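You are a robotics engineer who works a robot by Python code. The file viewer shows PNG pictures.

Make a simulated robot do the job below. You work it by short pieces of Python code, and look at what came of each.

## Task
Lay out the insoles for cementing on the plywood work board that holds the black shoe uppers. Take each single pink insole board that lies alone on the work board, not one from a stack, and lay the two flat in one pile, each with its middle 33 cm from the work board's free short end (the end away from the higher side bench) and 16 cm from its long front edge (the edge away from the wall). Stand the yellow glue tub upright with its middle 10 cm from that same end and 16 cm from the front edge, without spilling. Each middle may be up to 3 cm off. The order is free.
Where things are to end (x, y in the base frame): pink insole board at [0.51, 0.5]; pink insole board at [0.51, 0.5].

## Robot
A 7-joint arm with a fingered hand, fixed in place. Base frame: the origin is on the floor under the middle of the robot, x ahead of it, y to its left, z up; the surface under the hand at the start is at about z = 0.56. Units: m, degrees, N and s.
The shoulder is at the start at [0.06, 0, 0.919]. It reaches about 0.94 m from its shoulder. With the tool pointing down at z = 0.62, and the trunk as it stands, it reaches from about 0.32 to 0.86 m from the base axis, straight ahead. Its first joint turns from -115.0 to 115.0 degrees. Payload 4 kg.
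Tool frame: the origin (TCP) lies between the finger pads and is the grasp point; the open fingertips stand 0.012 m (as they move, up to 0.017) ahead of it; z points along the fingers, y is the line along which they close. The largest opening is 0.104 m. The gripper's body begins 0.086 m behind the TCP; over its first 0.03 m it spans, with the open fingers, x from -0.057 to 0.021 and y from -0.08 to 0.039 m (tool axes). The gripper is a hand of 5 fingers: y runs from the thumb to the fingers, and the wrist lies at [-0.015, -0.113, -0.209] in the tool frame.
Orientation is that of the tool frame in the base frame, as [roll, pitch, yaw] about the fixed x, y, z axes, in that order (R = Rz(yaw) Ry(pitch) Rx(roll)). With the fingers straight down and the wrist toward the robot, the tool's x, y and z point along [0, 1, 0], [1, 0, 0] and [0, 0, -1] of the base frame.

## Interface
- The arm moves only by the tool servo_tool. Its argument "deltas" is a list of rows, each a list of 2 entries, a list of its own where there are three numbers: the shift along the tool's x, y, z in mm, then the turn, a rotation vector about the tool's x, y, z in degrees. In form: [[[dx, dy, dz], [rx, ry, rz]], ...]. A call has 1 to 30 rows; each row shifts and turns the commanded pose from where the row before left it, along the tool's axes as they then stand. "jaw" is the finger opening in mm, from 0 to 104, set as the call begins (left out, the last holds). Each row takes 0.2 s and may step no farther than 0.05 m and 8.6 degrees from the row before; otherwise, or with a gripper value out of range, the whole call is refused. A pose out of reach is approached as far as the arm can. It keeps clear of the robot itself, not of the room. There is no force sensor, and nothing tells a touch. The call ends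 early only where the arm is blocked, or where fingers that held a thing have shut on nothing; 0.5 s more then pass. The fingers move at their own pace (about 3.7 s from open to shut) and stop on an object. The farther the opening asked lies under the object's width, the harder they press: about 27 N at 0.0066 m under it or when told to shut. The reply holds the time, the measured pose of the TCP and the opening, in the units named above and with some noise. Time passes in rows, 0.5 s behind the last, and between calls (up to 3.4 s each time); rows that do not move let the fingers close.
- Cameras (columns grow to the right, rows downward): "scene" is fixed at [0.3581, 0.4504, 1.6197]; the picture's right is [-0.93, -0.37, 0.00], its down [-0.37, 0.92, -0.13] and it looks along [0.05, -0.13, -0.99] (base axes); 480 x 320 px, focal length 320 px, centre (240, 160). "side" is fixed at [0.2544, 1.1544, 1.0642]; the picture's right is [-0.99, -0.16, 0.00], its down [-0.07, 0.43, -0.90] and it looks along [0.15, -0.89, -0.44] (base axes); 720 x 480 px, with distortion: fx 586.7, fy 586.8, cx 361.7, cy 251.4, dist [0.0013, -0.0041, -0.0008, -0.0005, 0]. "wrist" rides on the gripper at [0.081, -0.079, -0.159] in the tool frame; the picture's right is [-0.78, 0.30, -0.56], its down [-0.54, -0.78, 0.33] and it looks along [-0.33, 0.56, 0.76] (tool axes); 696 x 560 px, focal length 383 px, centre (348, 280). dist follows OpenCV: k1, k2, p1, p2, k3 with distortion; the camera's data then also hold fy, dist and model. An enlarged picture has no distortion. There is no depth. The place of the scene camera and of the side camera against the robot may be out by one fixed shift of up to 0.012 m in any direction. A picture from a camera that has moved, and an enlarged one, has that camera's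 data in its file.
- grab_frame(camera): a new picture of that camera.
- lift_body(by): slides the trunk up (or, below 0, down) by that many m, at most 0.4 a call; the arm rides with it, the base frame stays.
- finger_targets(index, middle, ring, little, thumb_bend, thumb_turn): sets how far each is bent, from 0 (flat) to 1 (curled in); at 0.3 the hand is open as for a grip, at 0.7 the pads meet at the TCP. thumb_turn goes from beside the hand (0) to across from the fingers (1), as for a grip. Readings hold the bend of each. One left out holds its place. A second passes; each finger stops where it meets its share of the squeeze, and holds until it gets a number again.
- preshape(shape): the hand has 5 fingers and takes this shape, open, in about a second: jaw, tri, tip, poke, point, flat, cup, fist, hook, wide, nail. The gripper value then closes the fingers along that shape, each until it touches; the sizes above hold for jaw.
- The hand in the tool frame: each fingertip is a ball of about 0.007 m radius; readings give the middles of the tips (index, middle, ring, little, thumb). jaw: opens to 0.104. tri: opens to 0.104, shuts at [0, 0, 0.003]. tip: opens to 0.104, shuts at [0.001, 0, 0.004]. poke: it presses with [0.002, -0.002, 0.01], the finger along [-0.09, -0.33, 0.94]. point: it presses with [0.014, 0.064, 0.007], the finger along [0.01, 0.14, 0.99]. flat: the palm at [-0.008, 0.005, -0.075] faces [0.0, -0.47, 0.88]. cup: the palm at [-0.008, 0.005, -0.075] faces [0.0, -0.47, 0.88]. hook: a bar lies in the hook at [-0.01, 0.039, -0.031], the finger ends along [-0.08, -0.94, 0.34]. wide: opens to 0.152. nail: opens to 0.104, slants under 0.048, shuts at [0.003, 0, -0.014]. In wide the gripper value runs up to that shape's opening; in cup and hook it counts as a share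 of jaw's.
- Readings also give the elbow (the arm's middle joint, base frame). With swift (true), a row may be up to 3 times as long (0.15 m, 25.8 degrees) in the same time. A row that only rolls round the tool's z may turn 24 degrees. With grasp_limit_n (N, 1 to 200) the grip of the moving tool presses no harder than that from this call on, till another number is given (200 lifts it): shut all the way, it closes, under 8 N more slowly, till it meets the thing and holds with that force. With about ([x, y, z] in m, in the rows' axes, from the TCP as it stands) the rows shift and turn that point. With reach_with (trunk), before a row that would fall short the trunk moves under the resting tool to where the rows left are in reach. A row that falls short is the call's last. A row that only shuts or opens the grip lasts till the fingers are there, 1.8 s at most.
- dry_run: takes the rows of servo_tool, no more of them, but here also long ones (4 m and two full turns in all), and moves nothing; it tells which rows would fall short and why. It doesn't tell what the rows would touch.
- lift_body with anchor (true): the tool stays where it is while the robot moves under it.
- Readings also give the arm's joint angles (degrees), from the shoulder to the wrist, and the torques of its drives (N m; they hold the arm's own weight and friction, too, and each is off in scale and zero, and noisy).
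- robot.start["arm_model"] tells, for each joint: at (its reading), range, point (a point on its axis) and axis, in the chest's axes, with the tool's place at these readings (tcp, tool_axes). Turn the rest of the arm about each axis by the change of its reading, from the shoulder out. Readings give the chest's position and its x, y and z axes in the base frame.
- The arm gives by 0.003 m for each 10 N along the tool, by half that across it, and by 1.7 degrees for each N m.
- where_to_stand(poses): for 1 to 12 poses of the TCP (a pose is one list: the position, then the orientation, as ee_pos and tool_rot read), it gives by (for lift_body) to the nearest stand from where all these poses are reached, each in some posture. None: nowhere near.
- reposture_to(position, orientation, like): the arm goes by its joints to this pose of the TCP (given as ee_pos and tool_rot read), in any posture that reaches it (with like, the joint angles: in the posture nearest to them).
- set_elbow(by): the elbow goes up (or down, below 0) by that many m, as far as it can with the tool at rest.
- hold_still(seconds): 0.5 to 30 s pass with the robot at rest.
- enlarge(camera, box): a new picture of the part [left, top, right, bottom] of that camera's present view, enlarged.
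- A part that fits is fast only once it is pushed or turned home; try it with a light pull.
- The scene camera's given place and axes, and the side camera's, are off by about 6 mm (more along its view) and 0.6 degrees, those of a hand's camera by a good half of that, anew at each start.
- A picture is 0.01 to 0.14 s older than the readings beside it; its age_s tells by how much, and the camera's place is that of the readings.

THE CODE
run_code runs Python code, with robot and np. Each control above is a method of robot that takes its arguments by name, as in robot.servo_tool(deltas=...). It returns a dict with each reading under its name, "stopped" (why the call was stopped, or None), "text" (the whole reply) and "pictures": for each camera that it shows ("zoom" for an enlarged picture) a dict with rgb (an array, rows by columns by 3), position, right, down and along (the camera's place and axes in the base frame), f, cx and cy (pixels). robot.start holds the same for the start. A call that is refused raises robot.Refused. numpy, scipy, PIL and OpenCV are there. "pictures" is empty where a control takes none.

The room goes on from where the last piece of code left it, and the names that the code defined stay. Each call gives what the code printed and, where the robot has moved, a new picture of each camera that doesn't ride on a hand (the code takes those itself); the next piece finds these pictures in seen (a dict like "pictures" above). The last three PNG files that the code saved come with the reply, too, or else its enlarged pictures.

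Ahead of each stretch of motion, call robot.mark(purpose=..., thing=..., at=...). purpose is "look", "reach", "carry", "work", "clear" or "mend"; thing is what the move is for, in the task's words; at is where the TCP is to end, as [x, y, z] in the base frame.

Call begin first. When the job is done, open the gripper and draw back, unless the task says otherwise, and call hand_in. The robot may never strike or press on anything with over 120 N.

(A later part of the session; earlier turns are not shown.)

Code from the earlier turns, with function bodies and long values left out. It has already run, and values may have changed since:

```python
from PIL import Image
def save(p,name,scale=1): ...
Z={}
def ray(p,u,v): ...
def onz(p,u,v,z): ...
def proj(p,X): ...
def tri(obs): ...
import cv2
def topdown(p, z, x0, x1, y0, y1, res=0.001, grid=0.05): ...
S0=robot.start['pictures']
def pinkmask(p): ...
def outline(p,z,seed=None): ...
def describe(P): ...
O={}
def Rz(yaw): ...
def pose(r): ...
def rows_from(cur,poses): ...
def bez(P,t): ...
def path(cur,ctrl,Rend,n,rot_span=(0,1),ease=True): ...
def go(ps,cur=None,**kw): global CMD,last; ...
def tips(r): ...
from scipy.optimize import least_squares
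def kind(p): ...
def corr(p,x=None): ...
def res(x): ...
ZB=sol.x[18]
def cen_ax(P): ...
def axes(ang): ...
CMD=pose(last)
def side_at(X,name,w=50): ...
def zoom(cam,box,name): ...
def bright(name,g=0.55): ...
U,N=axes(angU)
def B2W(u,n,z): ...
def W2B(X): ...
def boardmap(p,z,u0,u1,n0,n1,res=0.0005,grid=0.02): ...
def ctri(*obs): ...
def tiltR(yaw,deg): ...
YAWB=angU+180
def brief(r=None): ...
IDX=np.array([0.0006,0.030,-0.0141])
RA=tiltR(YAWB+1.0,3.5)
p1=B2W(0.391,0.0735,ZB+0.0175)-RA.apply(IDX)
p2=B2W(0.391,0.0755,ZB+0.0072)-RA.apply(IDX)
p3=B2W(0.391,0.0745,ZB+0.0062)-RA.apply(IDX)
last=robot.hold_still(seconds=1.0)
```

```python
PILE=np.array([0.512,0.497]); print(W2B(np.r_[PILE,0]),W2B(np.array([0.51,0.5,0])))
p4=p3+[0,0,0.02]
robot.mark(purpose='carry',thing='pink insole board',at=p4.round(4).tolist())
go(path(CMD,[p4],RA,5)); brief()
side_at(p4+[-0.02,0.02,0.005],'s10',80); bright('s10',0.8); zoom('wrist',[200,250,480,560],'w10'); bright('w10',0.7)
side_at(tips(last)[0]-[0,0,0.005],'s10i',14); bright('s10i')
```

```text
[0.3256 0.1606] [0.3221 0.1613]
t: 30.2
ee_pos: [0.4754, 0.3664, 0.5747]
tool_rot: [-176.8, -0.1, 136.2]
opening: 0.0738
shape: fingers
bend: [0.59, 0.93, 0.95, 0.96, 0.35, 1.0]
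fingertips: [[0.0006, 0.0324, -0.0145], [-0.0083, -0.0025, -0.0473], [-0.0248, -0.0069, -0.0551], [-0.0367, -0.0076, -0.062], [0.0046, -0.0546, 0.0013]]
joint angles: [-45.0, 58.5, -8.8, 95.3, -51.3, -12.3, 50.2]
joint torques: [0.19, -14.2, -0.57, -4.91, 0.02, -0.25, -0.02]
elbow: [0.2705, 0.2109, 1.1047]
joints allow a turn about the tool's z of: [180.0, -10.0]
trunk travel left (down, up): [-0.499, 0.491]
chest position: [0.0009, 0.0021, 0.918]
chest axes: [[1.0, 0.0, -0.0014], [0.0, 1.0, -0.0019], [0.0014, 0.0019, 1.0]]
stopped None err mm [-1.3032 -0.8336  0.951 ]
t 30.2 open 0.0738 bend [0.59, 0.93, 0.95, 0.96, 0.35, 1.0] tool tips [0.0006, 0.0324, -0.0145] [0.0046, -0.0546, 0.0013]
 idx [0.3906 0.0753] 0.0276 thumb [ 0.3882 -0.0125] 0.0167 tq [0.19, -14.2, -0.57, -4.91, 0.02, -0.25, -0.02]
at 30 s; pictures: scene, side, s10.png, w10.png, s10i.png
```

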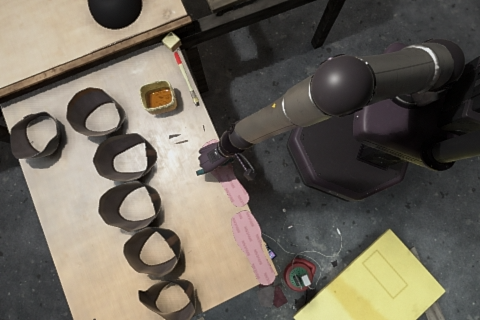

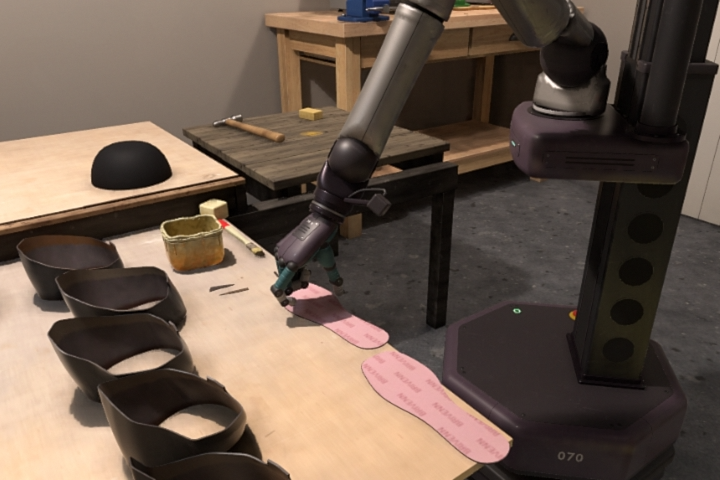

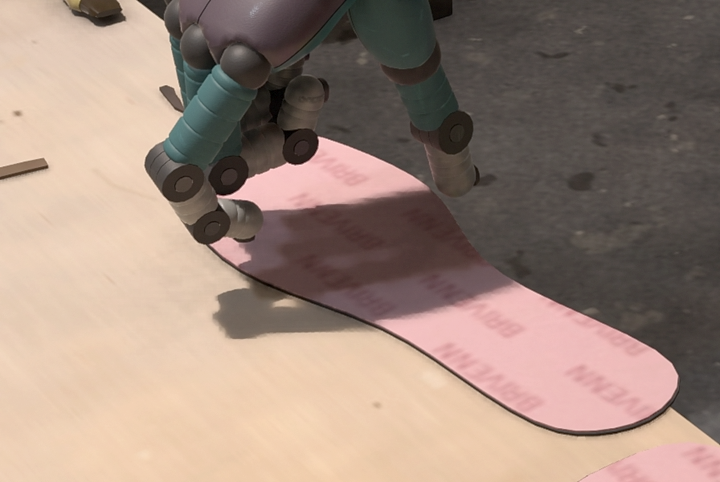

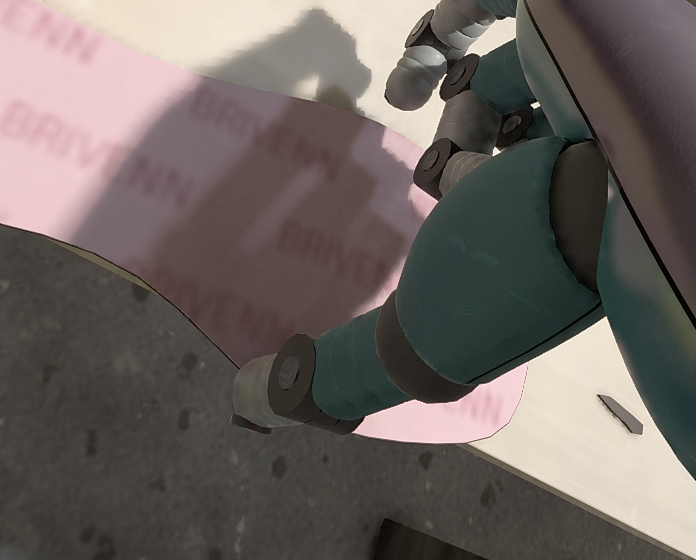

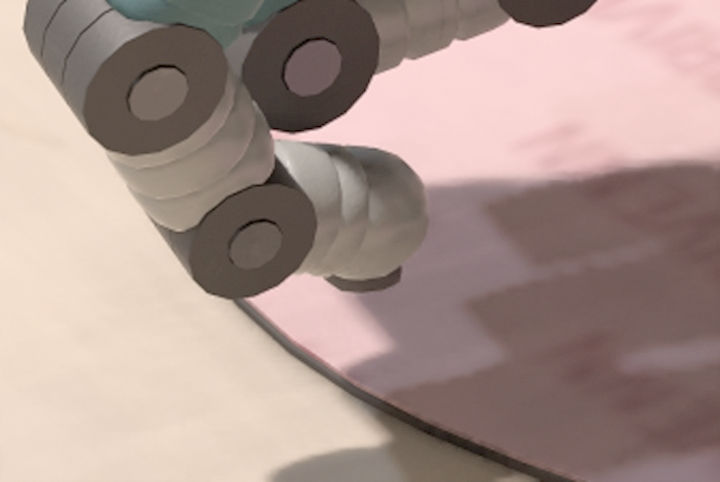

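```python
from scipy.spatial import cKDTree
c_,a_=cen_ax(O['cB']); aa,bb=axes(a_)
TPL=np.stack([(O['cB'][:,:2]-c_)@aa,(O['cB'][:,:2]-c_)@bb],1)
from scipy.ndimage import gaussian_filter1d
TPL=gaussian_filter1d(TPL,1.5,axis=0,mode='wrap')
TPLd=np.concatenate([TPL*(1-f)+np.roll(TPL,-1,0)*f for f in (0,.25,.5,.75)]); KT=cKDTree(TPLd)
def pinkmask(p):
    im=cv2.GaussianBlur(np.asarray(p['rgb']).astype(np.float32),(0,0),0.9)+1
    R,G,B=im[...,0],im[...,1],im[...,2]
    m=(B/G>0.93)&(R/G>1.16)&(R>60)
    return cv2.morphologyEx(m.astype(np.uint8),cv2.MORPH_OPEN,np.ones((3,3),np.uint8))
def fit(p,z,u,n,th):
    m=pinkmask(p); cs,_=cv2.findContours(m,cv2.RETR_EXTERNAL,cv2.CHAIN_APPROX_NONE)
    c=np.concatenate([k[:,0,:] for k in cs if cv2.contourArea(k)>300])+0.5
    q=corr(p); P=W2B(np.array([onz(q,a,b,z) for a,b in c[::2]]))
    def f(x):
        a,b=axes(x[2]); d=P-x[:2]/1000; return KT.query(np.stack([d@a,d@b],1))[0]*1000
    x=np.array([u*1000,n*1000,th])
    for s in (6,2,0.7): x=least_squares(f,x,loss='arctan' if s<3 else 'cauchy',f_scale=s,diff_step=1e-4,x_scale=[1,1,.5]).x
    print('fit u,n,th',x,'inliers',(f(x)<1).sum(),'of',len(P)); return np.r_[x[:2]/1000,x[2]]
def drawfit(im,x,u0,n1,res,col=(0,255,0)):
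    a,b=axes(x[2]); P=x[:2]+TPL[:,:1]*a+TPL[:,1:]*b
    cv2.polylines(im,[np.stack([(P[:,0]-u0)/res,(n1-P[:,1])/res],1).round().astype(np.int32)],True,col,1); return im
zoom('side',[260,260,420,370],'s11'); zoom('scene',[185,130,285,220],'c11')
xA=fit(Z['s11'],ZB+0.0023,0.37,0.027,3); xA2=fit(Z['c11'],ZB+0.0023,0.37,0.027,3)
xB=fit(Z['cB'],ZB+0.0023,0.115,0.037,0.5)
Image.fromarray(np.vstack([drawfit(boardmap(Z[k],ZB+0.0023,0.18,0.52,-0.05,0.11,res=0.0004),xA,0.18,0.11,0.0004) for k in ['s11','c11']])).save('m4.png')
Image.fromarray(drawfit(boardmap(S0['scene'],ZB,-0.15,0.9,-0.1,0.45,res=0.001,grid=0.05),np.array([0.325,0.16,0]),-0.15,0.45,0.001)).save('m5.png')
```

```text
fit u,n,th [344.7866  21.2446   3.2267] inliers 105 of 1129
fit u,n,th [355.9137  28.45     7.2154] inliers 59 of 526
fit u,n,th [115.7453  37.5907  -0.5363] inliers 253 of 735
at 30 s; pictures: c11.png, m4.png, m5.png
```

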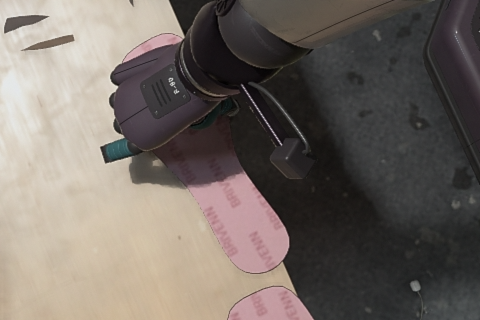

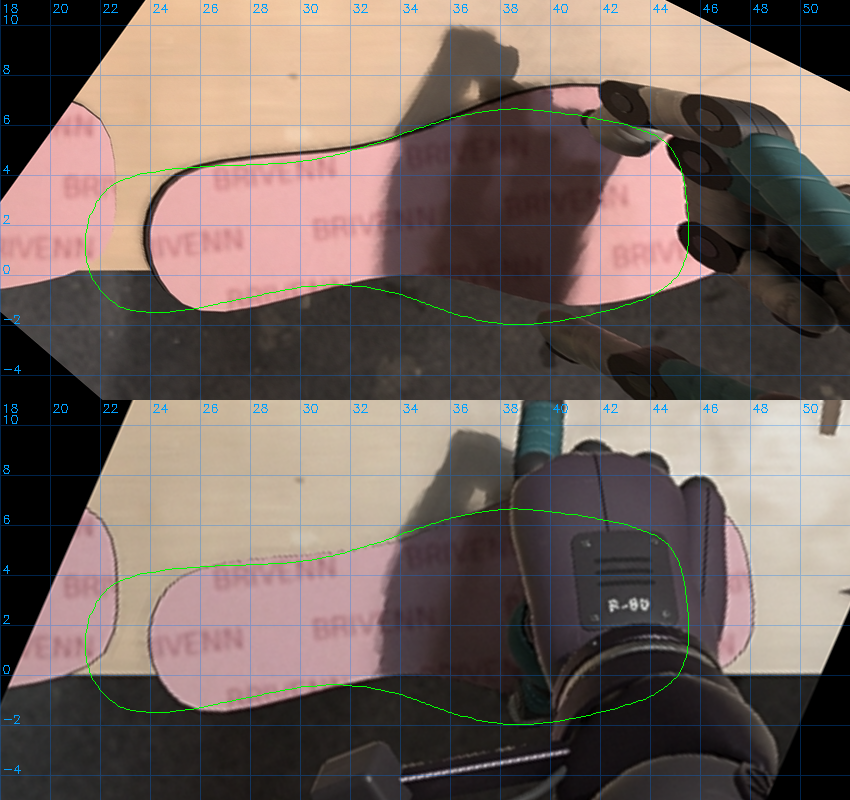

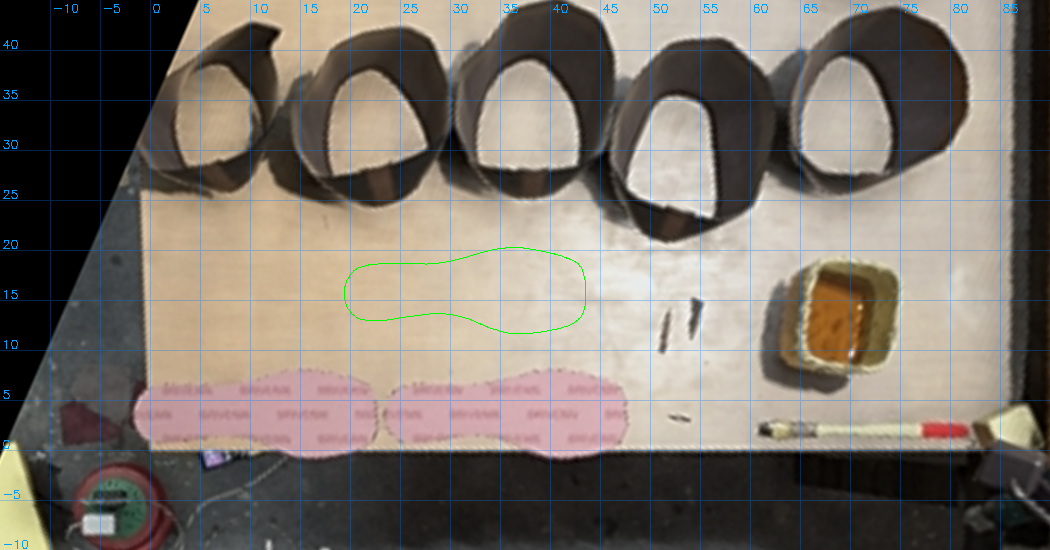

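```python
xA=np.array([0.371,0.0273,5.6])
RD=Rz(YAWB+5.6)
pD=B2W(0.372,0.032,ZB+0.0023+0.013)
robot.mark(purpose='mend',thing='pink insole board',at=pD.round(4).tolist())
go(path(CMD,[CMD[0]+[0,0,0.015],pD+[0,0,0.022]],RD,4))
last=robot.preshape(shape='tri'); brief()
go(path(CMD,[pD+[0,0,0.009]],RD,12),jaw=26,grasp_limit_n=12)
def alltips(r=None):
    r=last if r is None else r
    T=tips(r); print(np.c_[W2B(T),T[:,2]-ZB][[0,1,4]],'open',r['opening'],'tq',r['joint torques'])
alltips()
side_at(pD+[0,0,0.01],'s12',60); bright('s12',0.8); zoom('wrist',[200,230,480,500],'w12'); bright('w12',0.7)
```

```text
t: 31.6
ee_pos: [0.4549, 0.3726, 0.5977]
tool_rot: [179.6, 0.0, 140.7]
opening: 0.0738
shape: fingers
bend: [0.59, 0.93, 0.95, 0.96, 0.35, 1.0]
fingertips: [[0.0006, 0.0324, -0.0145], [-0.0083, -0.0025, -0.0473], [-0.0248, -0.0069, -0.0551], [-0.0367, -0.0076, -0.062], [0.0046, -0.0546, 0.0013]]
joint angles: [-50.2, 54.9, -13.6, 101.3, -46.1, -19.5, 44.5]
joint torques: [0.04, -13.23, -2.06, -4.36, 0.17, -0.62, -0.09]
elbow: [0.2423, 0.2207, 1.1191]
joints allow a turn about the tool's z of: [190.0, -330.0]
trunk travel left (down, up): [-0.499, 0.491]
chest position: [0.0008, 0.0021, 0.918]
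chest axes: [[1.0, 0.0, -0.0013], [0.0, 1.0, -0.002], [0.0013, 0.002, 1.0]]
stopped None err mm [ 0.7299 -0.542   0.6088]
t 32.5 open 0.0964 bend [0.32, 0.32, 0.95, 0.96, 0.34, 0.97] tool tips [0.0078, 0.0553, 0.0043] [0.001, -0.0594, 0.0015]
 idx [0.3594 0.0863] 0.0339 thumb [ 0.3775 -0.0272] 0.0359 tq [0.29, -13.4, -2.23, -4.46, 0.13, -0.59, -0.1]
t: 36.3
ee_pos: [0.4545, 0.3731, 0.5848]
tool_rot: [179.6, 0.0, 140.8]
opening: 0.0253
shape: tri
bend: [0.6, 0.6, 0.95, 0.96, 0.6, 1.0]
fingertips: [[0.0091, 0.0203, 0.0041], [-0.0087, 0.0203, 0.0041], [-0.0248, -0.0069, -0.0551], [-0.0367, -0.0076, -0.062], [-0.0002, -0.0207, 0.0028]]
joint angles: [-50.9, 57.1, -14.4, 100.6, -44.1, -20.9, 43.4]
joint torques: [0.66, -13.2, -2.0, -4.06, 0.22, -0.5, -0.12]
elbow: [0.2446, 0.2274, 1.1089]
joints allow a turn about the tool's z of: [190.0, -330.0]
trunk travel left (down, up): [-0.499, 0.491]
chest position: [0.0008, 0.0021, 0.918]
chest axes: [[1.0, 0.0, -0.0013], [0.0, 1.0, -0.002], [0.0013, 0.002, 1.0]]
stopped None err mm [ 0.3299 -0.042   0.7088]
[[0.3612 0.0515 0.0211]
 [0.3789 0.0533 0.0211]
 [0.3745 0.0116 0.0221]] open 0.0253 tq [0.66, -13.2, -2.0, -4.06, 0.22, -0.5, -0.12]
at 36 s; pictures: scene, side, s12.png, w12.png
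```

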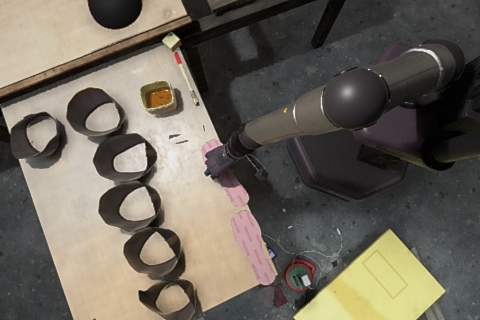

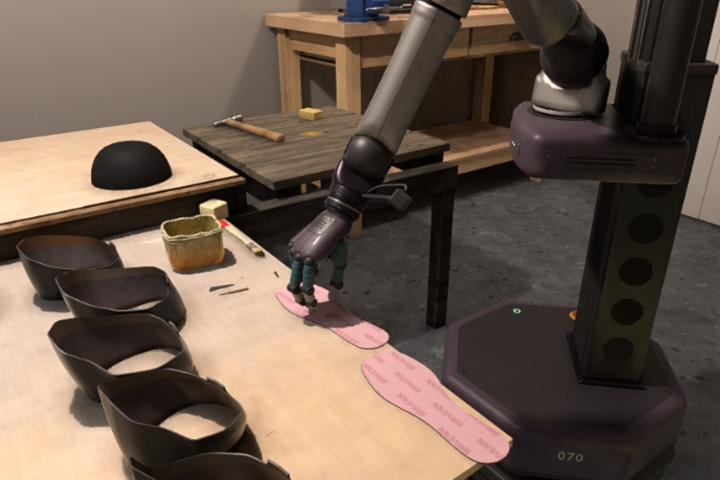

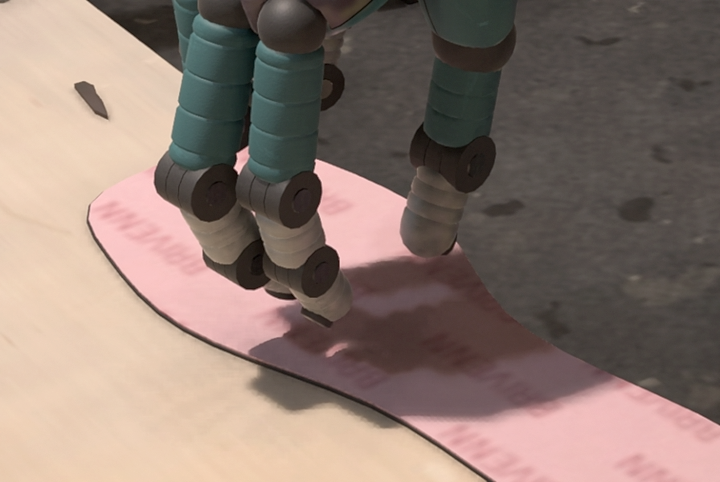

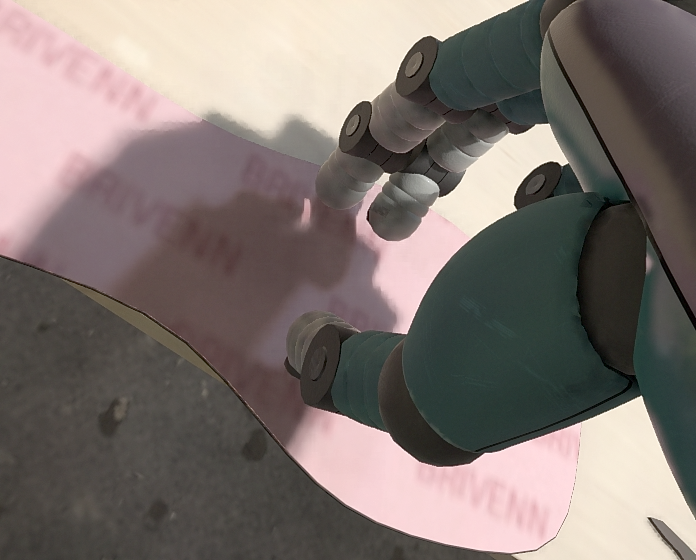

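```python
TH=np.array([-0.0002,-0.0207,0.0028])
RD1=tiltR(YAWB+5.6,-7)
cA_=xA[:2]+np.array([-0.003,0.003])
pc=B2W(*cA_,ZB+0.0075)-RD1.apply(TH)
robot.mark(purpose='mend',thing='pink insole board',at=pc.round(4).tolist())
go(path(CMD,[pc+[0,0,0.014],pc+[0,0,0.010],pc],RD1,7,(0,0.7))); alltips()
side_at(tips(last)[4],'s13',40); bright('s13',0.7)
```

```text
t: 38.2
ee_pos: [0.4631, 0.3907, 0.5774]
tool_rot: [173.0, -0.1, 140.9]
opening: 0.0261
shape: tri
bend: [0.6, 0.6, 0.95, 0.96, 0.6, 1.0]
fingertips: [[0.0091, 0.0203, 0.0041], [-0.0087, 0.0203, 0.0041], [-0.0248, -0.0069, -0.0551], [-0.0367, -0.0076, -0.062], [-0.0002, -0.0207, 0.0028]]
joint angles: [-56.2, 61.7, -20.4, 99.9, -32.9, -30.3, 38.7]
joint torques: [0.6, -10.65, -1.28, -3.32, -0.01, -0.09, -0.2]
elbow: [0.2303, 0.2538, 1.0868]
joints allow a turn about the tool's z of: [200.0, -330.0]
trunk travel left (down, up): [-0.499, 0.491]
chest position: [0.0009, 0.001, 0.9188]
chest axes: [[1.0, 0.0, -0.0006], [0.0, 1.0, -0.0015], [0.0006, 0.0015, 1.0]]
stopped None err mm [0.3295 0.1727 4.807 ]
[[0.3548 0.0704 0.016 ]
 [0.3725 0.0722 0.016 ]
 [0.3682 0.0307 0.0123]] open 0.0261 tq [0.6, -10.65, -1.28, -3.32, -0.01, -0.09, -0.2]
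at 38 s; pictures: scene, side, s13.png
```

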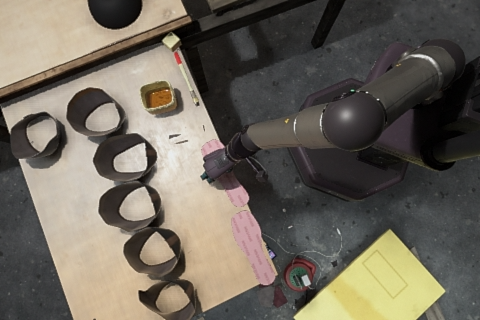

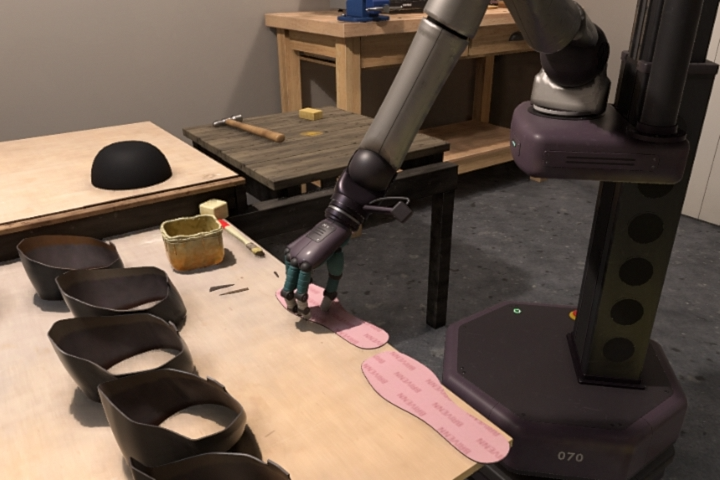

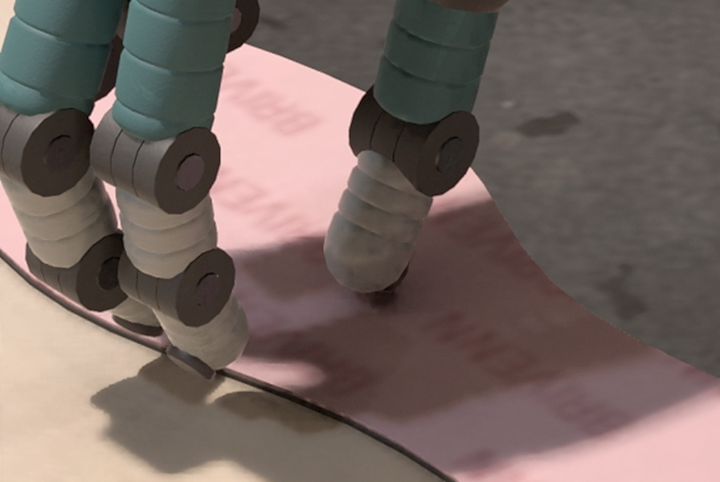

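```python
RD2=tiltR(YAWB+1.0,-7)
pe=B2W(0.329-0.003,0.160+0.003,ZB+0.009)-RD2.apply(TH)
robot.mark(purpose='carry',thing='pink insole board',at=pe.round(4).tolist())
pm=pc+(pe-pc)*0.15; pm[2]=pe[2]
go(path(CMD,[pm],tiltR(YAWB+5,-7),4)); alltips()
zoom('side',[250,260,410,370],'s14')
Image.fromarray(drawfit(boardmap(Z['s14'],ZB+0.0023,0.18,0.52,-0.05,0.15,res=0.0004),xA,0.18,0.15,0.0004)).save('m4.png')
```

```text
t: 39.6
ee_pos: [0.4739, 0.4072, 0.5769]
tool_rot: [172.7, -0.2, 140.3]
opening: 0.0254
shape: tri
bend: [0.6, 0.6, 0.95, 0.96, 0.6, 1.0]
fingertips: [[0.0091, 0.0203, 0.0041], [-0.0087, 0.0203, 0.0041], [-0.0248, -0.0069, -0.0551], [-0.0367, -0.0076, -0.062], [-0.0004, -0.0192, 0.0031]]
joint angles: [-55.5, 62.6, -19.1, 96.1, -33.4, -27.5, 39.9]
joint torques: [1.06, -12.46, -1.88, -4.57, 0.08, -0.44, -0.08]
elbow: [0.2364, 0.2566, 1.0817]
joints allow a turn about the tool's z of: [190.0, -330.0]
trunk travel left (down, up): [-0.499, 0.491]
chest position: [0.0013, 0.0014, 0.9187]
chest axes: [[1.0, 0.0, -0.001], [0.0, 1.0, -0.0018], [0.001, 0.0018, 1.0]]
stopped None err mm [ 1.3673 -1.719   2.807 ]
[[0.351  0.0898 0.0157]
 [0.3688 0.0914 0.0156]
 [0.364  0.0515 0.0116]] open 0.0254 tq [1.06, -12.46, -1.88, -4.57, 0.08, -0.44, -0.08]
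at 40 s; pictures: scene, side, s14.png, m4.png
```

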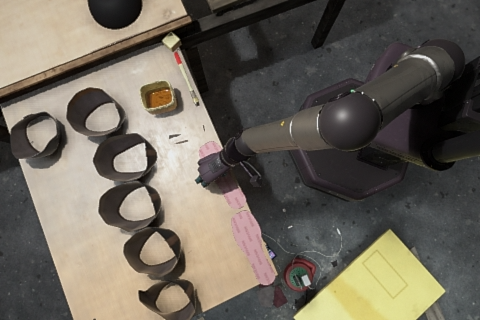

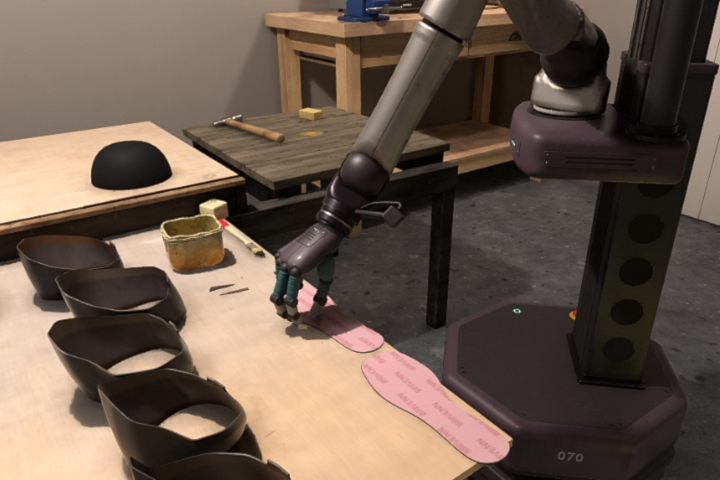

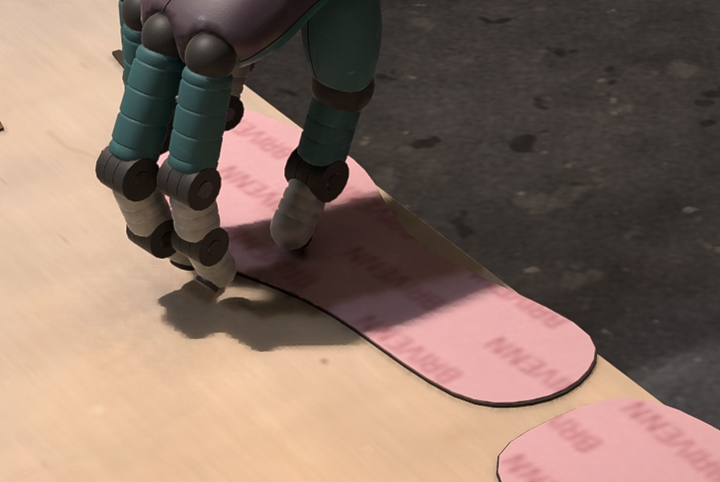

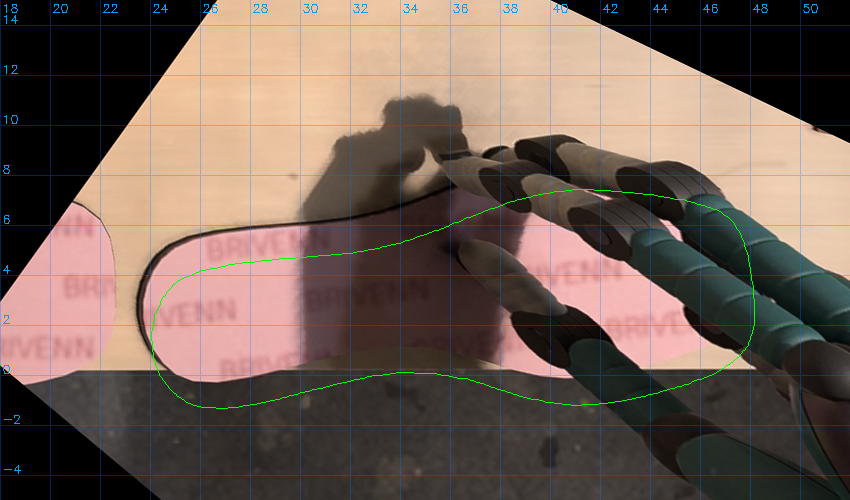

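```python
side_at(tips(last)[4]-[0,0,0.004],'s15',16); bright('s15',0.5)
zoom('wrist',[280,340,380,440],'w15'); bright('w15',0.5)
T=tips(last)[4]; print(proj(corr(Z['s15']),[T,np.r_[T[:2],ZB+0.0023]]),proj(corr(Z['w15']),[T,np.r_[T[:2],ZB+0.0023]]))
Image.fromarray(np.vstack([drawfit(boardmap(Z[k],ZB+0.0023,0.30,0.44,-0.01,0.09,res=0.0002),xA,0.30,0.09,0.0002) for k in ['s13','s14']])).save('m4.png')
```

```text
[[366.4946 216.1318]
 [369.9846 292.9045]] [[337.509  319.0042]
 [280.3296 342.4501]]
at 40 s; pictures: s15.png, w15.png, m4.png
```

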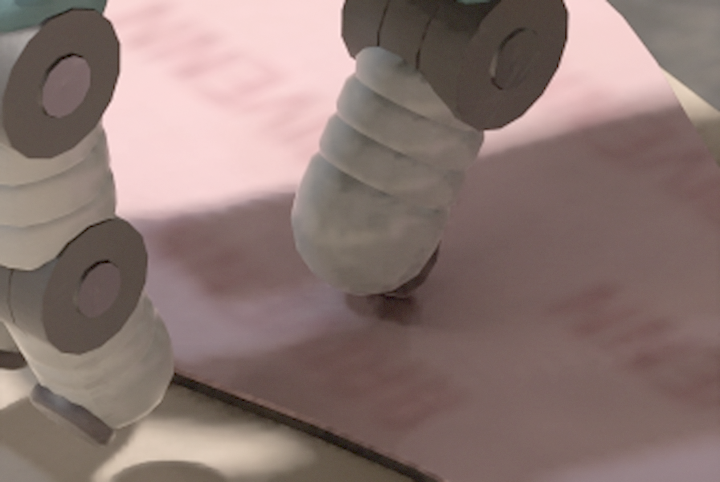

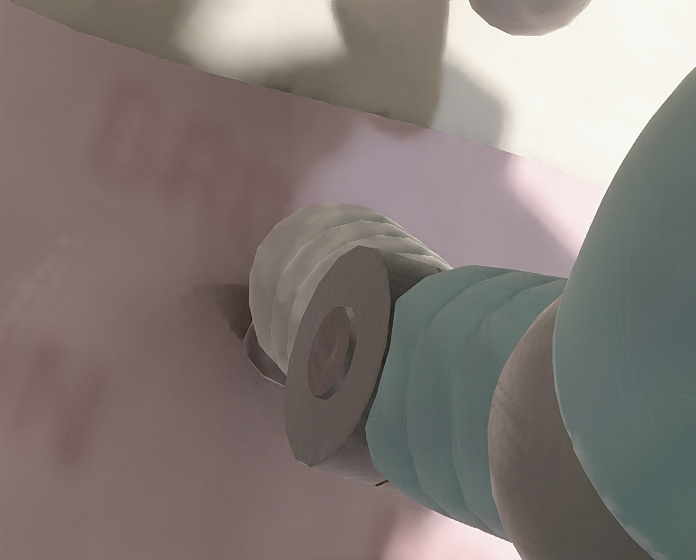

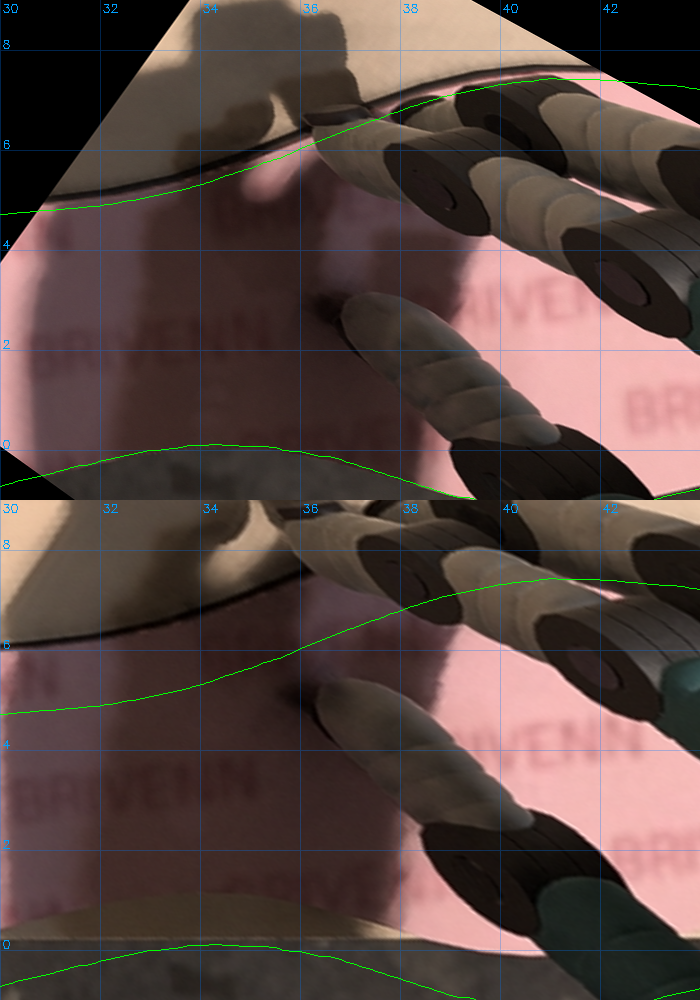

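```python
xA=np.array([0.3675,0.0387,5.4])
PT=np.array([0.014,0.063,0.0005])
RP=tiltR(YAWB+5,-3)
off=np.array([-0.003,0.007])
pc=B2W(*(xA[:2]+off),ZB+0.0023+0.0066)-RP.apply(PT)
robot.mark(purpose='mend',thing='pink insole board',at=pc.round(4).tolist())
go(path(CMD,[CMD[0]+[0,0,0.025],CMD[0]+[0,0,0.025],pc+[0,0,0.022]],RP,7,(0.2,1)))
last=robot.preshape(shape='point'); print(last['text'])
T=tips(last); print(np.c_[W2B(T),T[:,2]-ZB])
side_at(T[0]+[-0.02,-0.02,0.01],'s16',70); bright('s16',0.8)
```

```text
t: 41.5
ee_pos: [0.4304, 0.3308, 0.5885]
tool_rot: [176.6, 0.0, 140.3]
opening: 0.0239
shape: tri
bend: [0.6, 0.6, 0.95, 0.96, 0.61, 1.0]
fingertips: [[0.0091, 0.0203, 0.0041], [-0.0087, 0.0203, 0.0041], [-0.0248, -0.0069, -0.0551], [-0.0367, -0.0076, -0.062], [0.0006, -0.0219, 0.0029]]
joint angles: [-55.3, 56.1, -21.6, 111.3, -34.9, -33.1, 36.7]
joint torques: [0.58, -12.02, -2.73, -3.07, 0.13, -0.62, -0.13]
elbow: [0.2237, 0.2371, 1.1115]
joints allow a turn about the tool's z of: [210.0, -330.0]
trunk travel left (down, up): [-0.499, 0.491]
chest position: [0.0011, 0.0024, 0.9181]
chest axes: [[1.0, 0.0, -0.0012], [0.0, 1.0, -0.0019], [0.0012, 0.0019, 1.0]]
stopped None err mm [ 1.4834 -0.0622  0.6066]
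t: 43.1
ee_pos: [0.4304, 0.3307, 0.5886]
tool_rot: [176.6, 0.0, 140.2]
opening: 0.0
shape: point
bend: [0.28, 0.99, 0.96, 0.96, 0.95, 0.56]
fingertips: [[0.0132, 0.064, -0.0004], [-0.01, -0.0076, -0.0563], [-0.0255, -0.011, -0.0557], [-0.0383, -0.0113, -0.0609], [0.0191, 0.0326, -0.0272]]
joint angles: [-55.3, 56.1, -21.6, 111.3, -34.9, -33.1, 36.7]
joint torques: [0.2, -12.19, -3.03, -3.21, 0.27, -0.65, -0.18]
elbow: [0.2237, 0.2371, 1.1115]
trunk travel left (down, up): [-0.499, 0.491]
chest position: [0.0011, 0.0024, 0.9181]
chest axes: [[1.0, 0.0, -0.0012], [0.0, 1.0, -0.0019], [0.0012, 0.0019, 1.0]]
[[ 0.3663  0.0476  0.033 ]
 [ 0.396  -0.0248  0.0846]
 [ 0.4118 -0.0268  0.0838]
 [ 0.4246 -0.0263  0.0889]
 [ 0.3633  0.0143  0.0579]]
at 43 s; pictures: scene, side, s16.png
```

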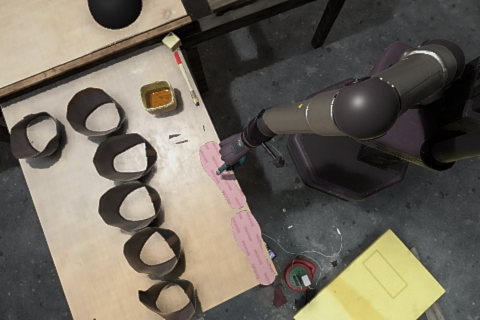

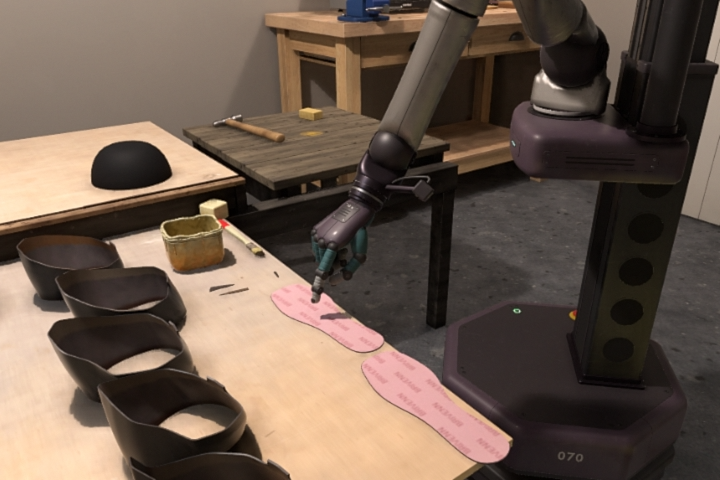

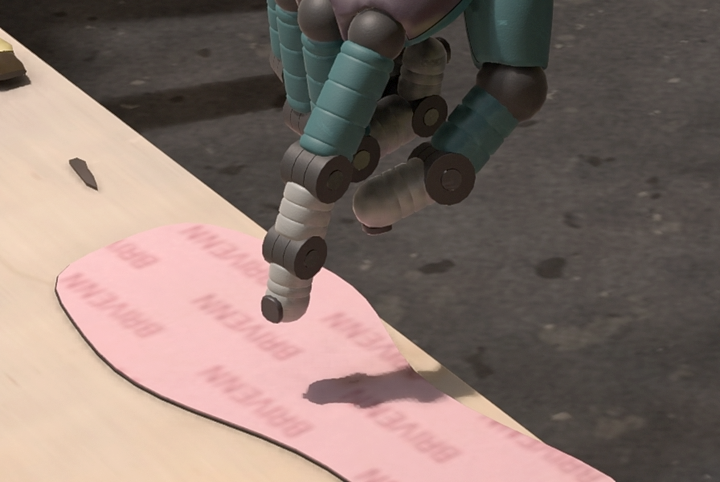

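```python
PT=np.array(last['fingertips'][0])
RP=tiltR(YAWB+5,-8)
ZP=ZB+0.0023+0.0066-0.003
pc=B2W(*(xA[:2]+off),ZP)-RP.apply(PT)
go(path(CMD,[pc+[0,0,0.012],pc],RP,5,(0,0.7))); alltips()
RP2=tiltR(YAWB+0.5,-8)
pe=B2W(*(np.array([0.329,0.160])+off),ZP)-RP2.apply(PT)
robot.mark(purpose='carry',thing='pink insole board',at=pe.round(4).tolist())
RPm=tiltR(YAWB+4,-8)
pm=B2W(*(xA[:2]+off+[-0.002,0.028]),ZP)-RPm.apply(PT)
go(path(CMD,[pm],RPm,4)); alltips()
zoom('side',[240,260,400,370],'s17')
Image.fromarray(drawfit(boardmap(Z['s17'],ZB+0.0023,0.18,0.52,-0.05,0.15,res=0.0004),xA+[-0.002,0.028,0],0.18,0.15,0.0004)).save('m4.png')
```

```text
t: 44.8
ee_pos: [0.4294, 0.3304, 0.5568]
tool_rot: [171.5, 0.0, 140.5]
opening: 0.0
shape: point
bend: [0.28, 1.0, 1.0, 1.0, 1.0, 0.87]
fingertips: [[0.0137, 0.0632, -0.0007], [-0.01, -0.0068, -0.058], [-0.0253, -0.0086, -0.0631], [-0.0364, -0.0099, -0.0671], [0.0175, 0.0313, -0.0265]]
joint angles: [-57.3, 63.8, -23.5, 111.3, -25.4, -44.2, 31.6]
joint torques: [0.02, -10.79, -3.48, -1.88, 0.2, -0.45, -0.08]
elbow: [0.2283, 0.2618, 1.0723]
joints allow a turn about the tool's z of: [220.0, -320.0]
trunk travel left (down, up): [-0.499, 0.491]
chest position: [0.0008, 0.0023, 0.9181]
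chest axes: [[1.0, 0.0, -0.0009], [0.0, 1.0, -0.0018], [0.0009, 0.0018, 1.0]]
stopped None err mm [ 1.3421 -0.6822  0.412 ]
[[ 0.3651  0.0451  0.007 ]
 [ 0.396  -0.0301  0.0534]
 [ 0.3646  0.0095  0.0278]] open 0.0 tq [0.02, -10.79, -3.48, -1.88, 0.2, -0.45, -0.08]
t: 46.2
ee_pos: [0.4456, 0.3521, 0.558]
tool_rot: [171.2, -0.2, 139.2]
opening: 0.0
shape: point
bend: [0.29, 1.0, 1.0, 1.0, 1.0, 0.87]
fingertips: [[0.0137, 0.0632, -0.0007], [-0.01, -0.0068, -0.058], [-0.0253, -0.0086, -0.0631], [-0.0364, -0.0099, -0.0671], [0.0175, 0.0313, -0.0265]]
joint angles: [-57.1, 64.2, -22.6, 106.6, -25.2, -39.9, 33.3]
joint torques: [0.83, -11.82, -2.85, -2.93, 0.21, -0.35, -0.21]
elbow: [0.2326, 0.2676, 1.0709]
joints allow a turn about the tool's z of: [210.0, -330.0]
trunk travel left (down, up): [-0.499, 0.491]
chest position: [0.0009, 0.0024, 0.918]
chest axes: [[1.0, 0.0, -0.001], [0.0, 1.0, -0.0018], [0.001, 0.0018, 1.0]]
stopped None err mm [ 0.1961 -0.7769  1.612 ]
[[ 0.3627  0.0723  0.0086]
 [ 0.392  -0.0038  0.0545]
 [ 0.3615  0.0366  0.0292]] open 0.0 tq [0.83, -11.82, -2.85, -2.93, 0.21, -0.35, -0.21]
at 46 s; pictures: scene, side, s17.png, m4.png
```

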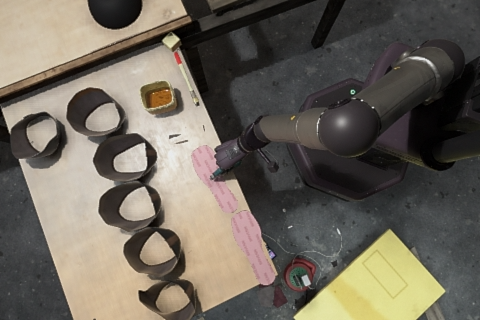

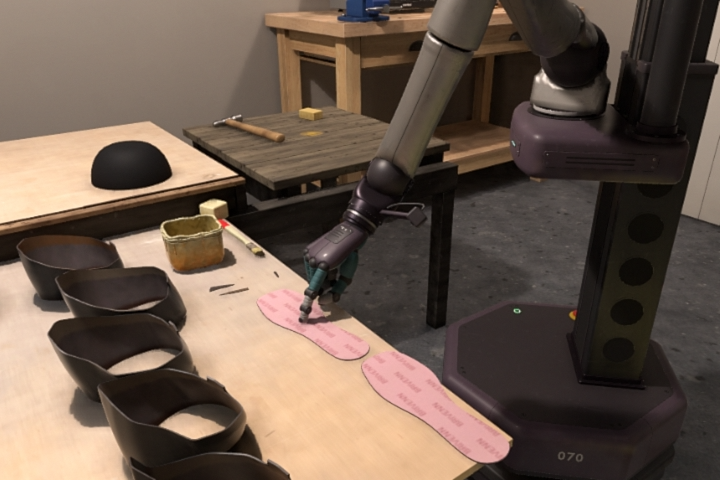

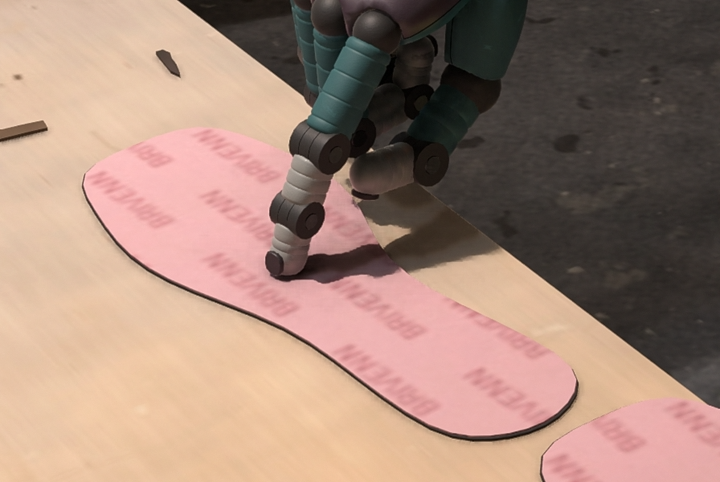

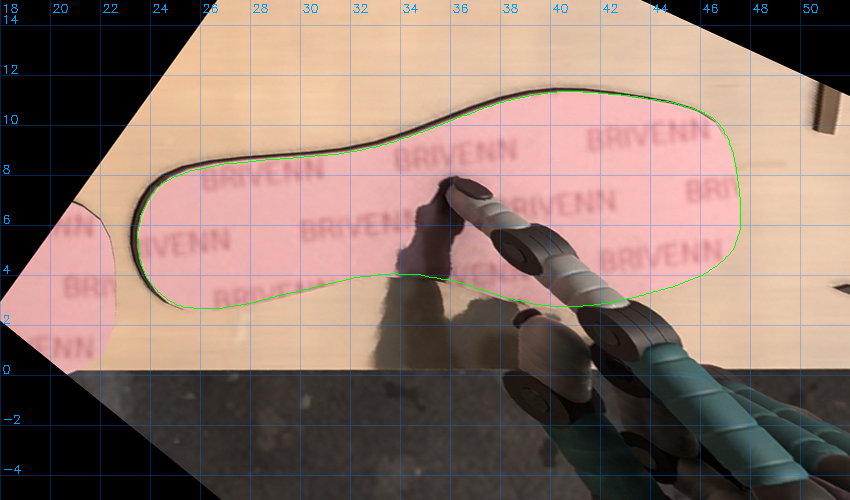

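```python
robot.mark(purpose='carry',thing='pink insole board',at=pe.round(4).tolist())
go(path(CMD,[CMD[0]+np.r_[N*0.045,0],pe],RP2,10)); alltips()
zoom('side',[190,280,370,410],'s18'); zoom('scene',[140,140,280,250],'c18')
Image.fromarray(np.vstack([drawfit(boardmap(Z[k],ZB+0.0023,0.14,0.52,0.07,0.25,res=0.0004),np.array([0.329,0.16,3]),0.14,0.25,0.0004) for k in ['s18','c18']])).save('m4.png')
```

```text
t: 49.0
ee_pos: [0.4812, 0.4482, 0.5578]
tool_rot: [171.4, 0.1, 135.9]
opening: 0.0962
shape: point
bend: [0.28, 1.0, 1.0, 1.0, 1.0, 0.87]
fingertips: [[0.0148, 0.0639, -0.0008], [-0.01, -0.0068, -0.058], [-0.0253, -0.0086, -0.0631], [-0.0364, -0.0099, -0.0671], [0.0175, 0.0313, -0.0265]]
joint angles: [-59.9, 67.8, -20.2, 89.0, -22.8, -23.1, 38.7]
joint torques: [0.8, -13.44, -2.09, -4.63, 0.03, -0.51, -0.17]
elbow: [0.2226, 0.2779, 1.051]
joints allow a turn about the tool's z of: [160.0, -140.0]
trunk travel left (down, up): [-0.499, 0.491]
chest position: [0.0011, 0.0027, 0.9179]
chest axes: [[1.0, 0.0001, -0.0012], [-0.0001, 1.0, -0.0022], [0.0012, 0.0022, 1.0]]
stopped None err mm [-0.7698  1.4252  1.412 ]
[[0.3225 0.1671 0.0083]
 [0.3483 0.089  0.0544]
 [0.3203 0.131  0.0289]] open 0.0962 tq [0.8, -13.44, -2.09, -4.63, 0.03, -0.51, -0.17]
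at 49 s; pictures: scene, side, s18.png, c18.png, m4.png
```

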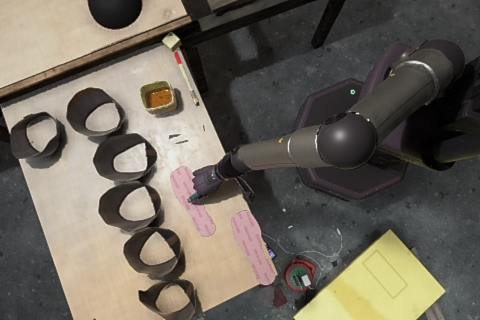

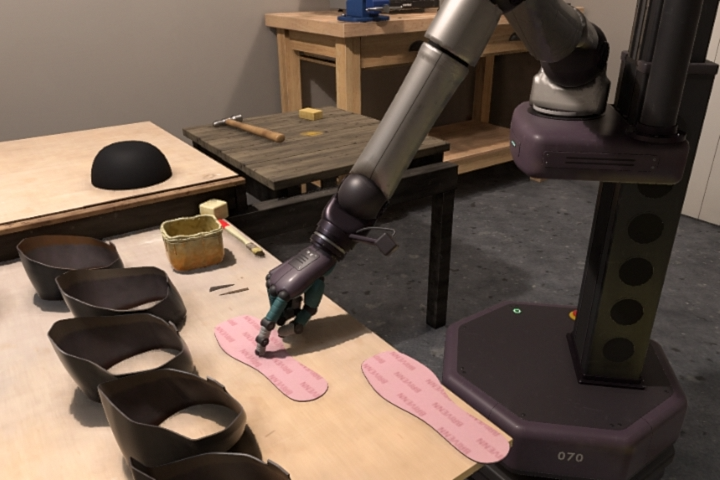

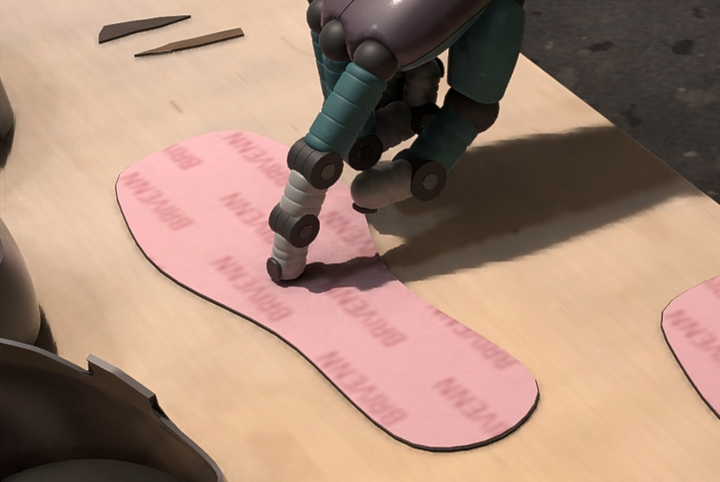

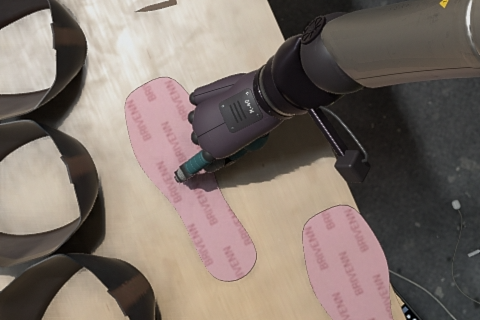

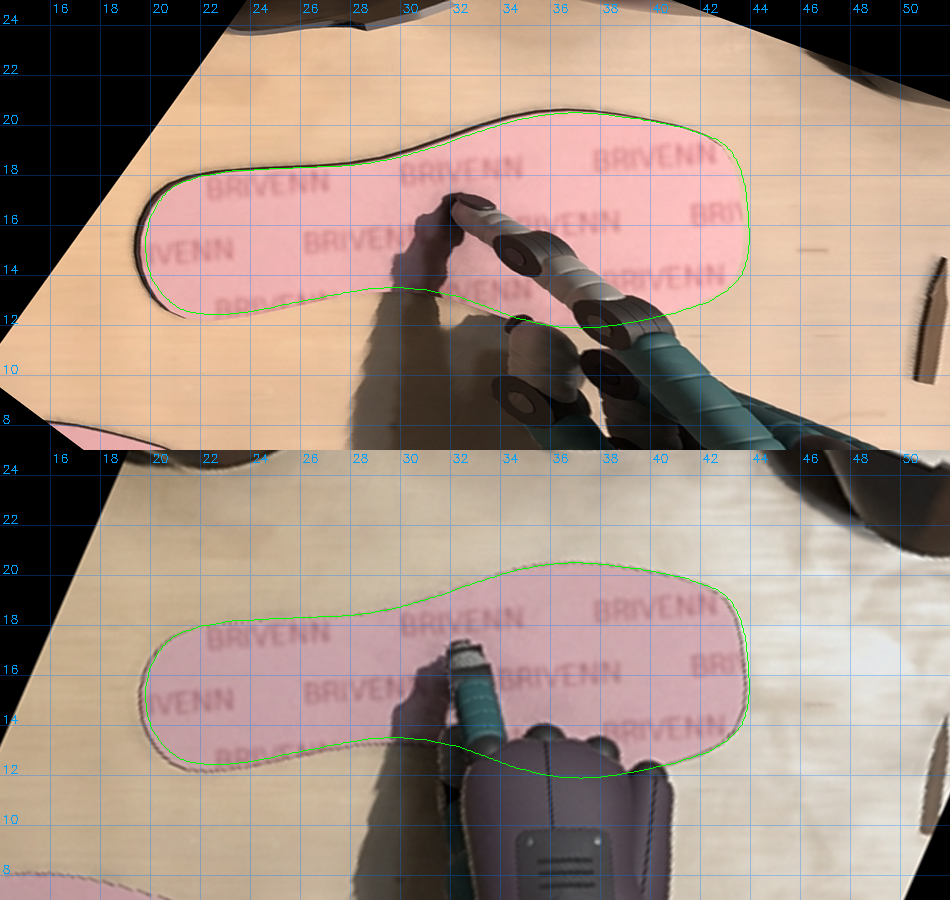

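```python
xA=np.array([0.327,0.1595,3.2]); xB=np.array([0.1157,0.0376,-0.55])
offB=np.array([-0.008,0.001]); xB2=np.array([0.040,0.046])
pc=B2W(*(xB[:2]+offB),ZP)-RP2.apply(PT)
pe=B2W(*(xB2+offB),ZP)-RP2.apply(PT)
ps1=path(CMD,[CMD[0]+[0,0,0.06],pc+[0,0,0.06],pc],RP2,13)
ps2=path(ps1[-1],[pe],RP2,7)
pg=B2W(-0.022,0.046,ZB+0.010)
print(robot.dry_run(deltas=rows_from(CMD,ps1+ps2+[(pg+[0,0,0.03],Rz(YAWB)),(pg,Rz(YAWB))]))['text'])
print(np.array([np.r_[W2B(p+R.apply(PT)),(p+R.apply(PT))[2]-ZB] for p,R in ps1]))
```

```text
every row is in reach
fingertips at the last pose, as now bent (base frame): [[0.219, 0.716, 0.572], [0.186, 0.648, 0.629], [0.196, 0.636, 0.634], [0.203, 0.627, 0.637], [0.193, 0.695, 0.598]]
[[0.3256 0.1668 0.01  ]
 [0.3209 0.164  0.0208]
 [0.3073 0.156  0.0325]
 [0.2865 0.1437 0.0415]
 [0.2606 0.1285 0.0475]
 [0.2318 0.1116 0.0505]
 [0.2019 0.094  0.0505]
 [0.1731 0.0771 0.0475]
 [0.1472 0.0619 0.0415]
 [0.1264 0.0496 0.0325]
 [0.1128 0.0416 0.0208]
 [0.1081 0.0388 0.01  ]
 [0.1077 0.0386 0.0059]]
at 49 s; pictures: scene, side
```

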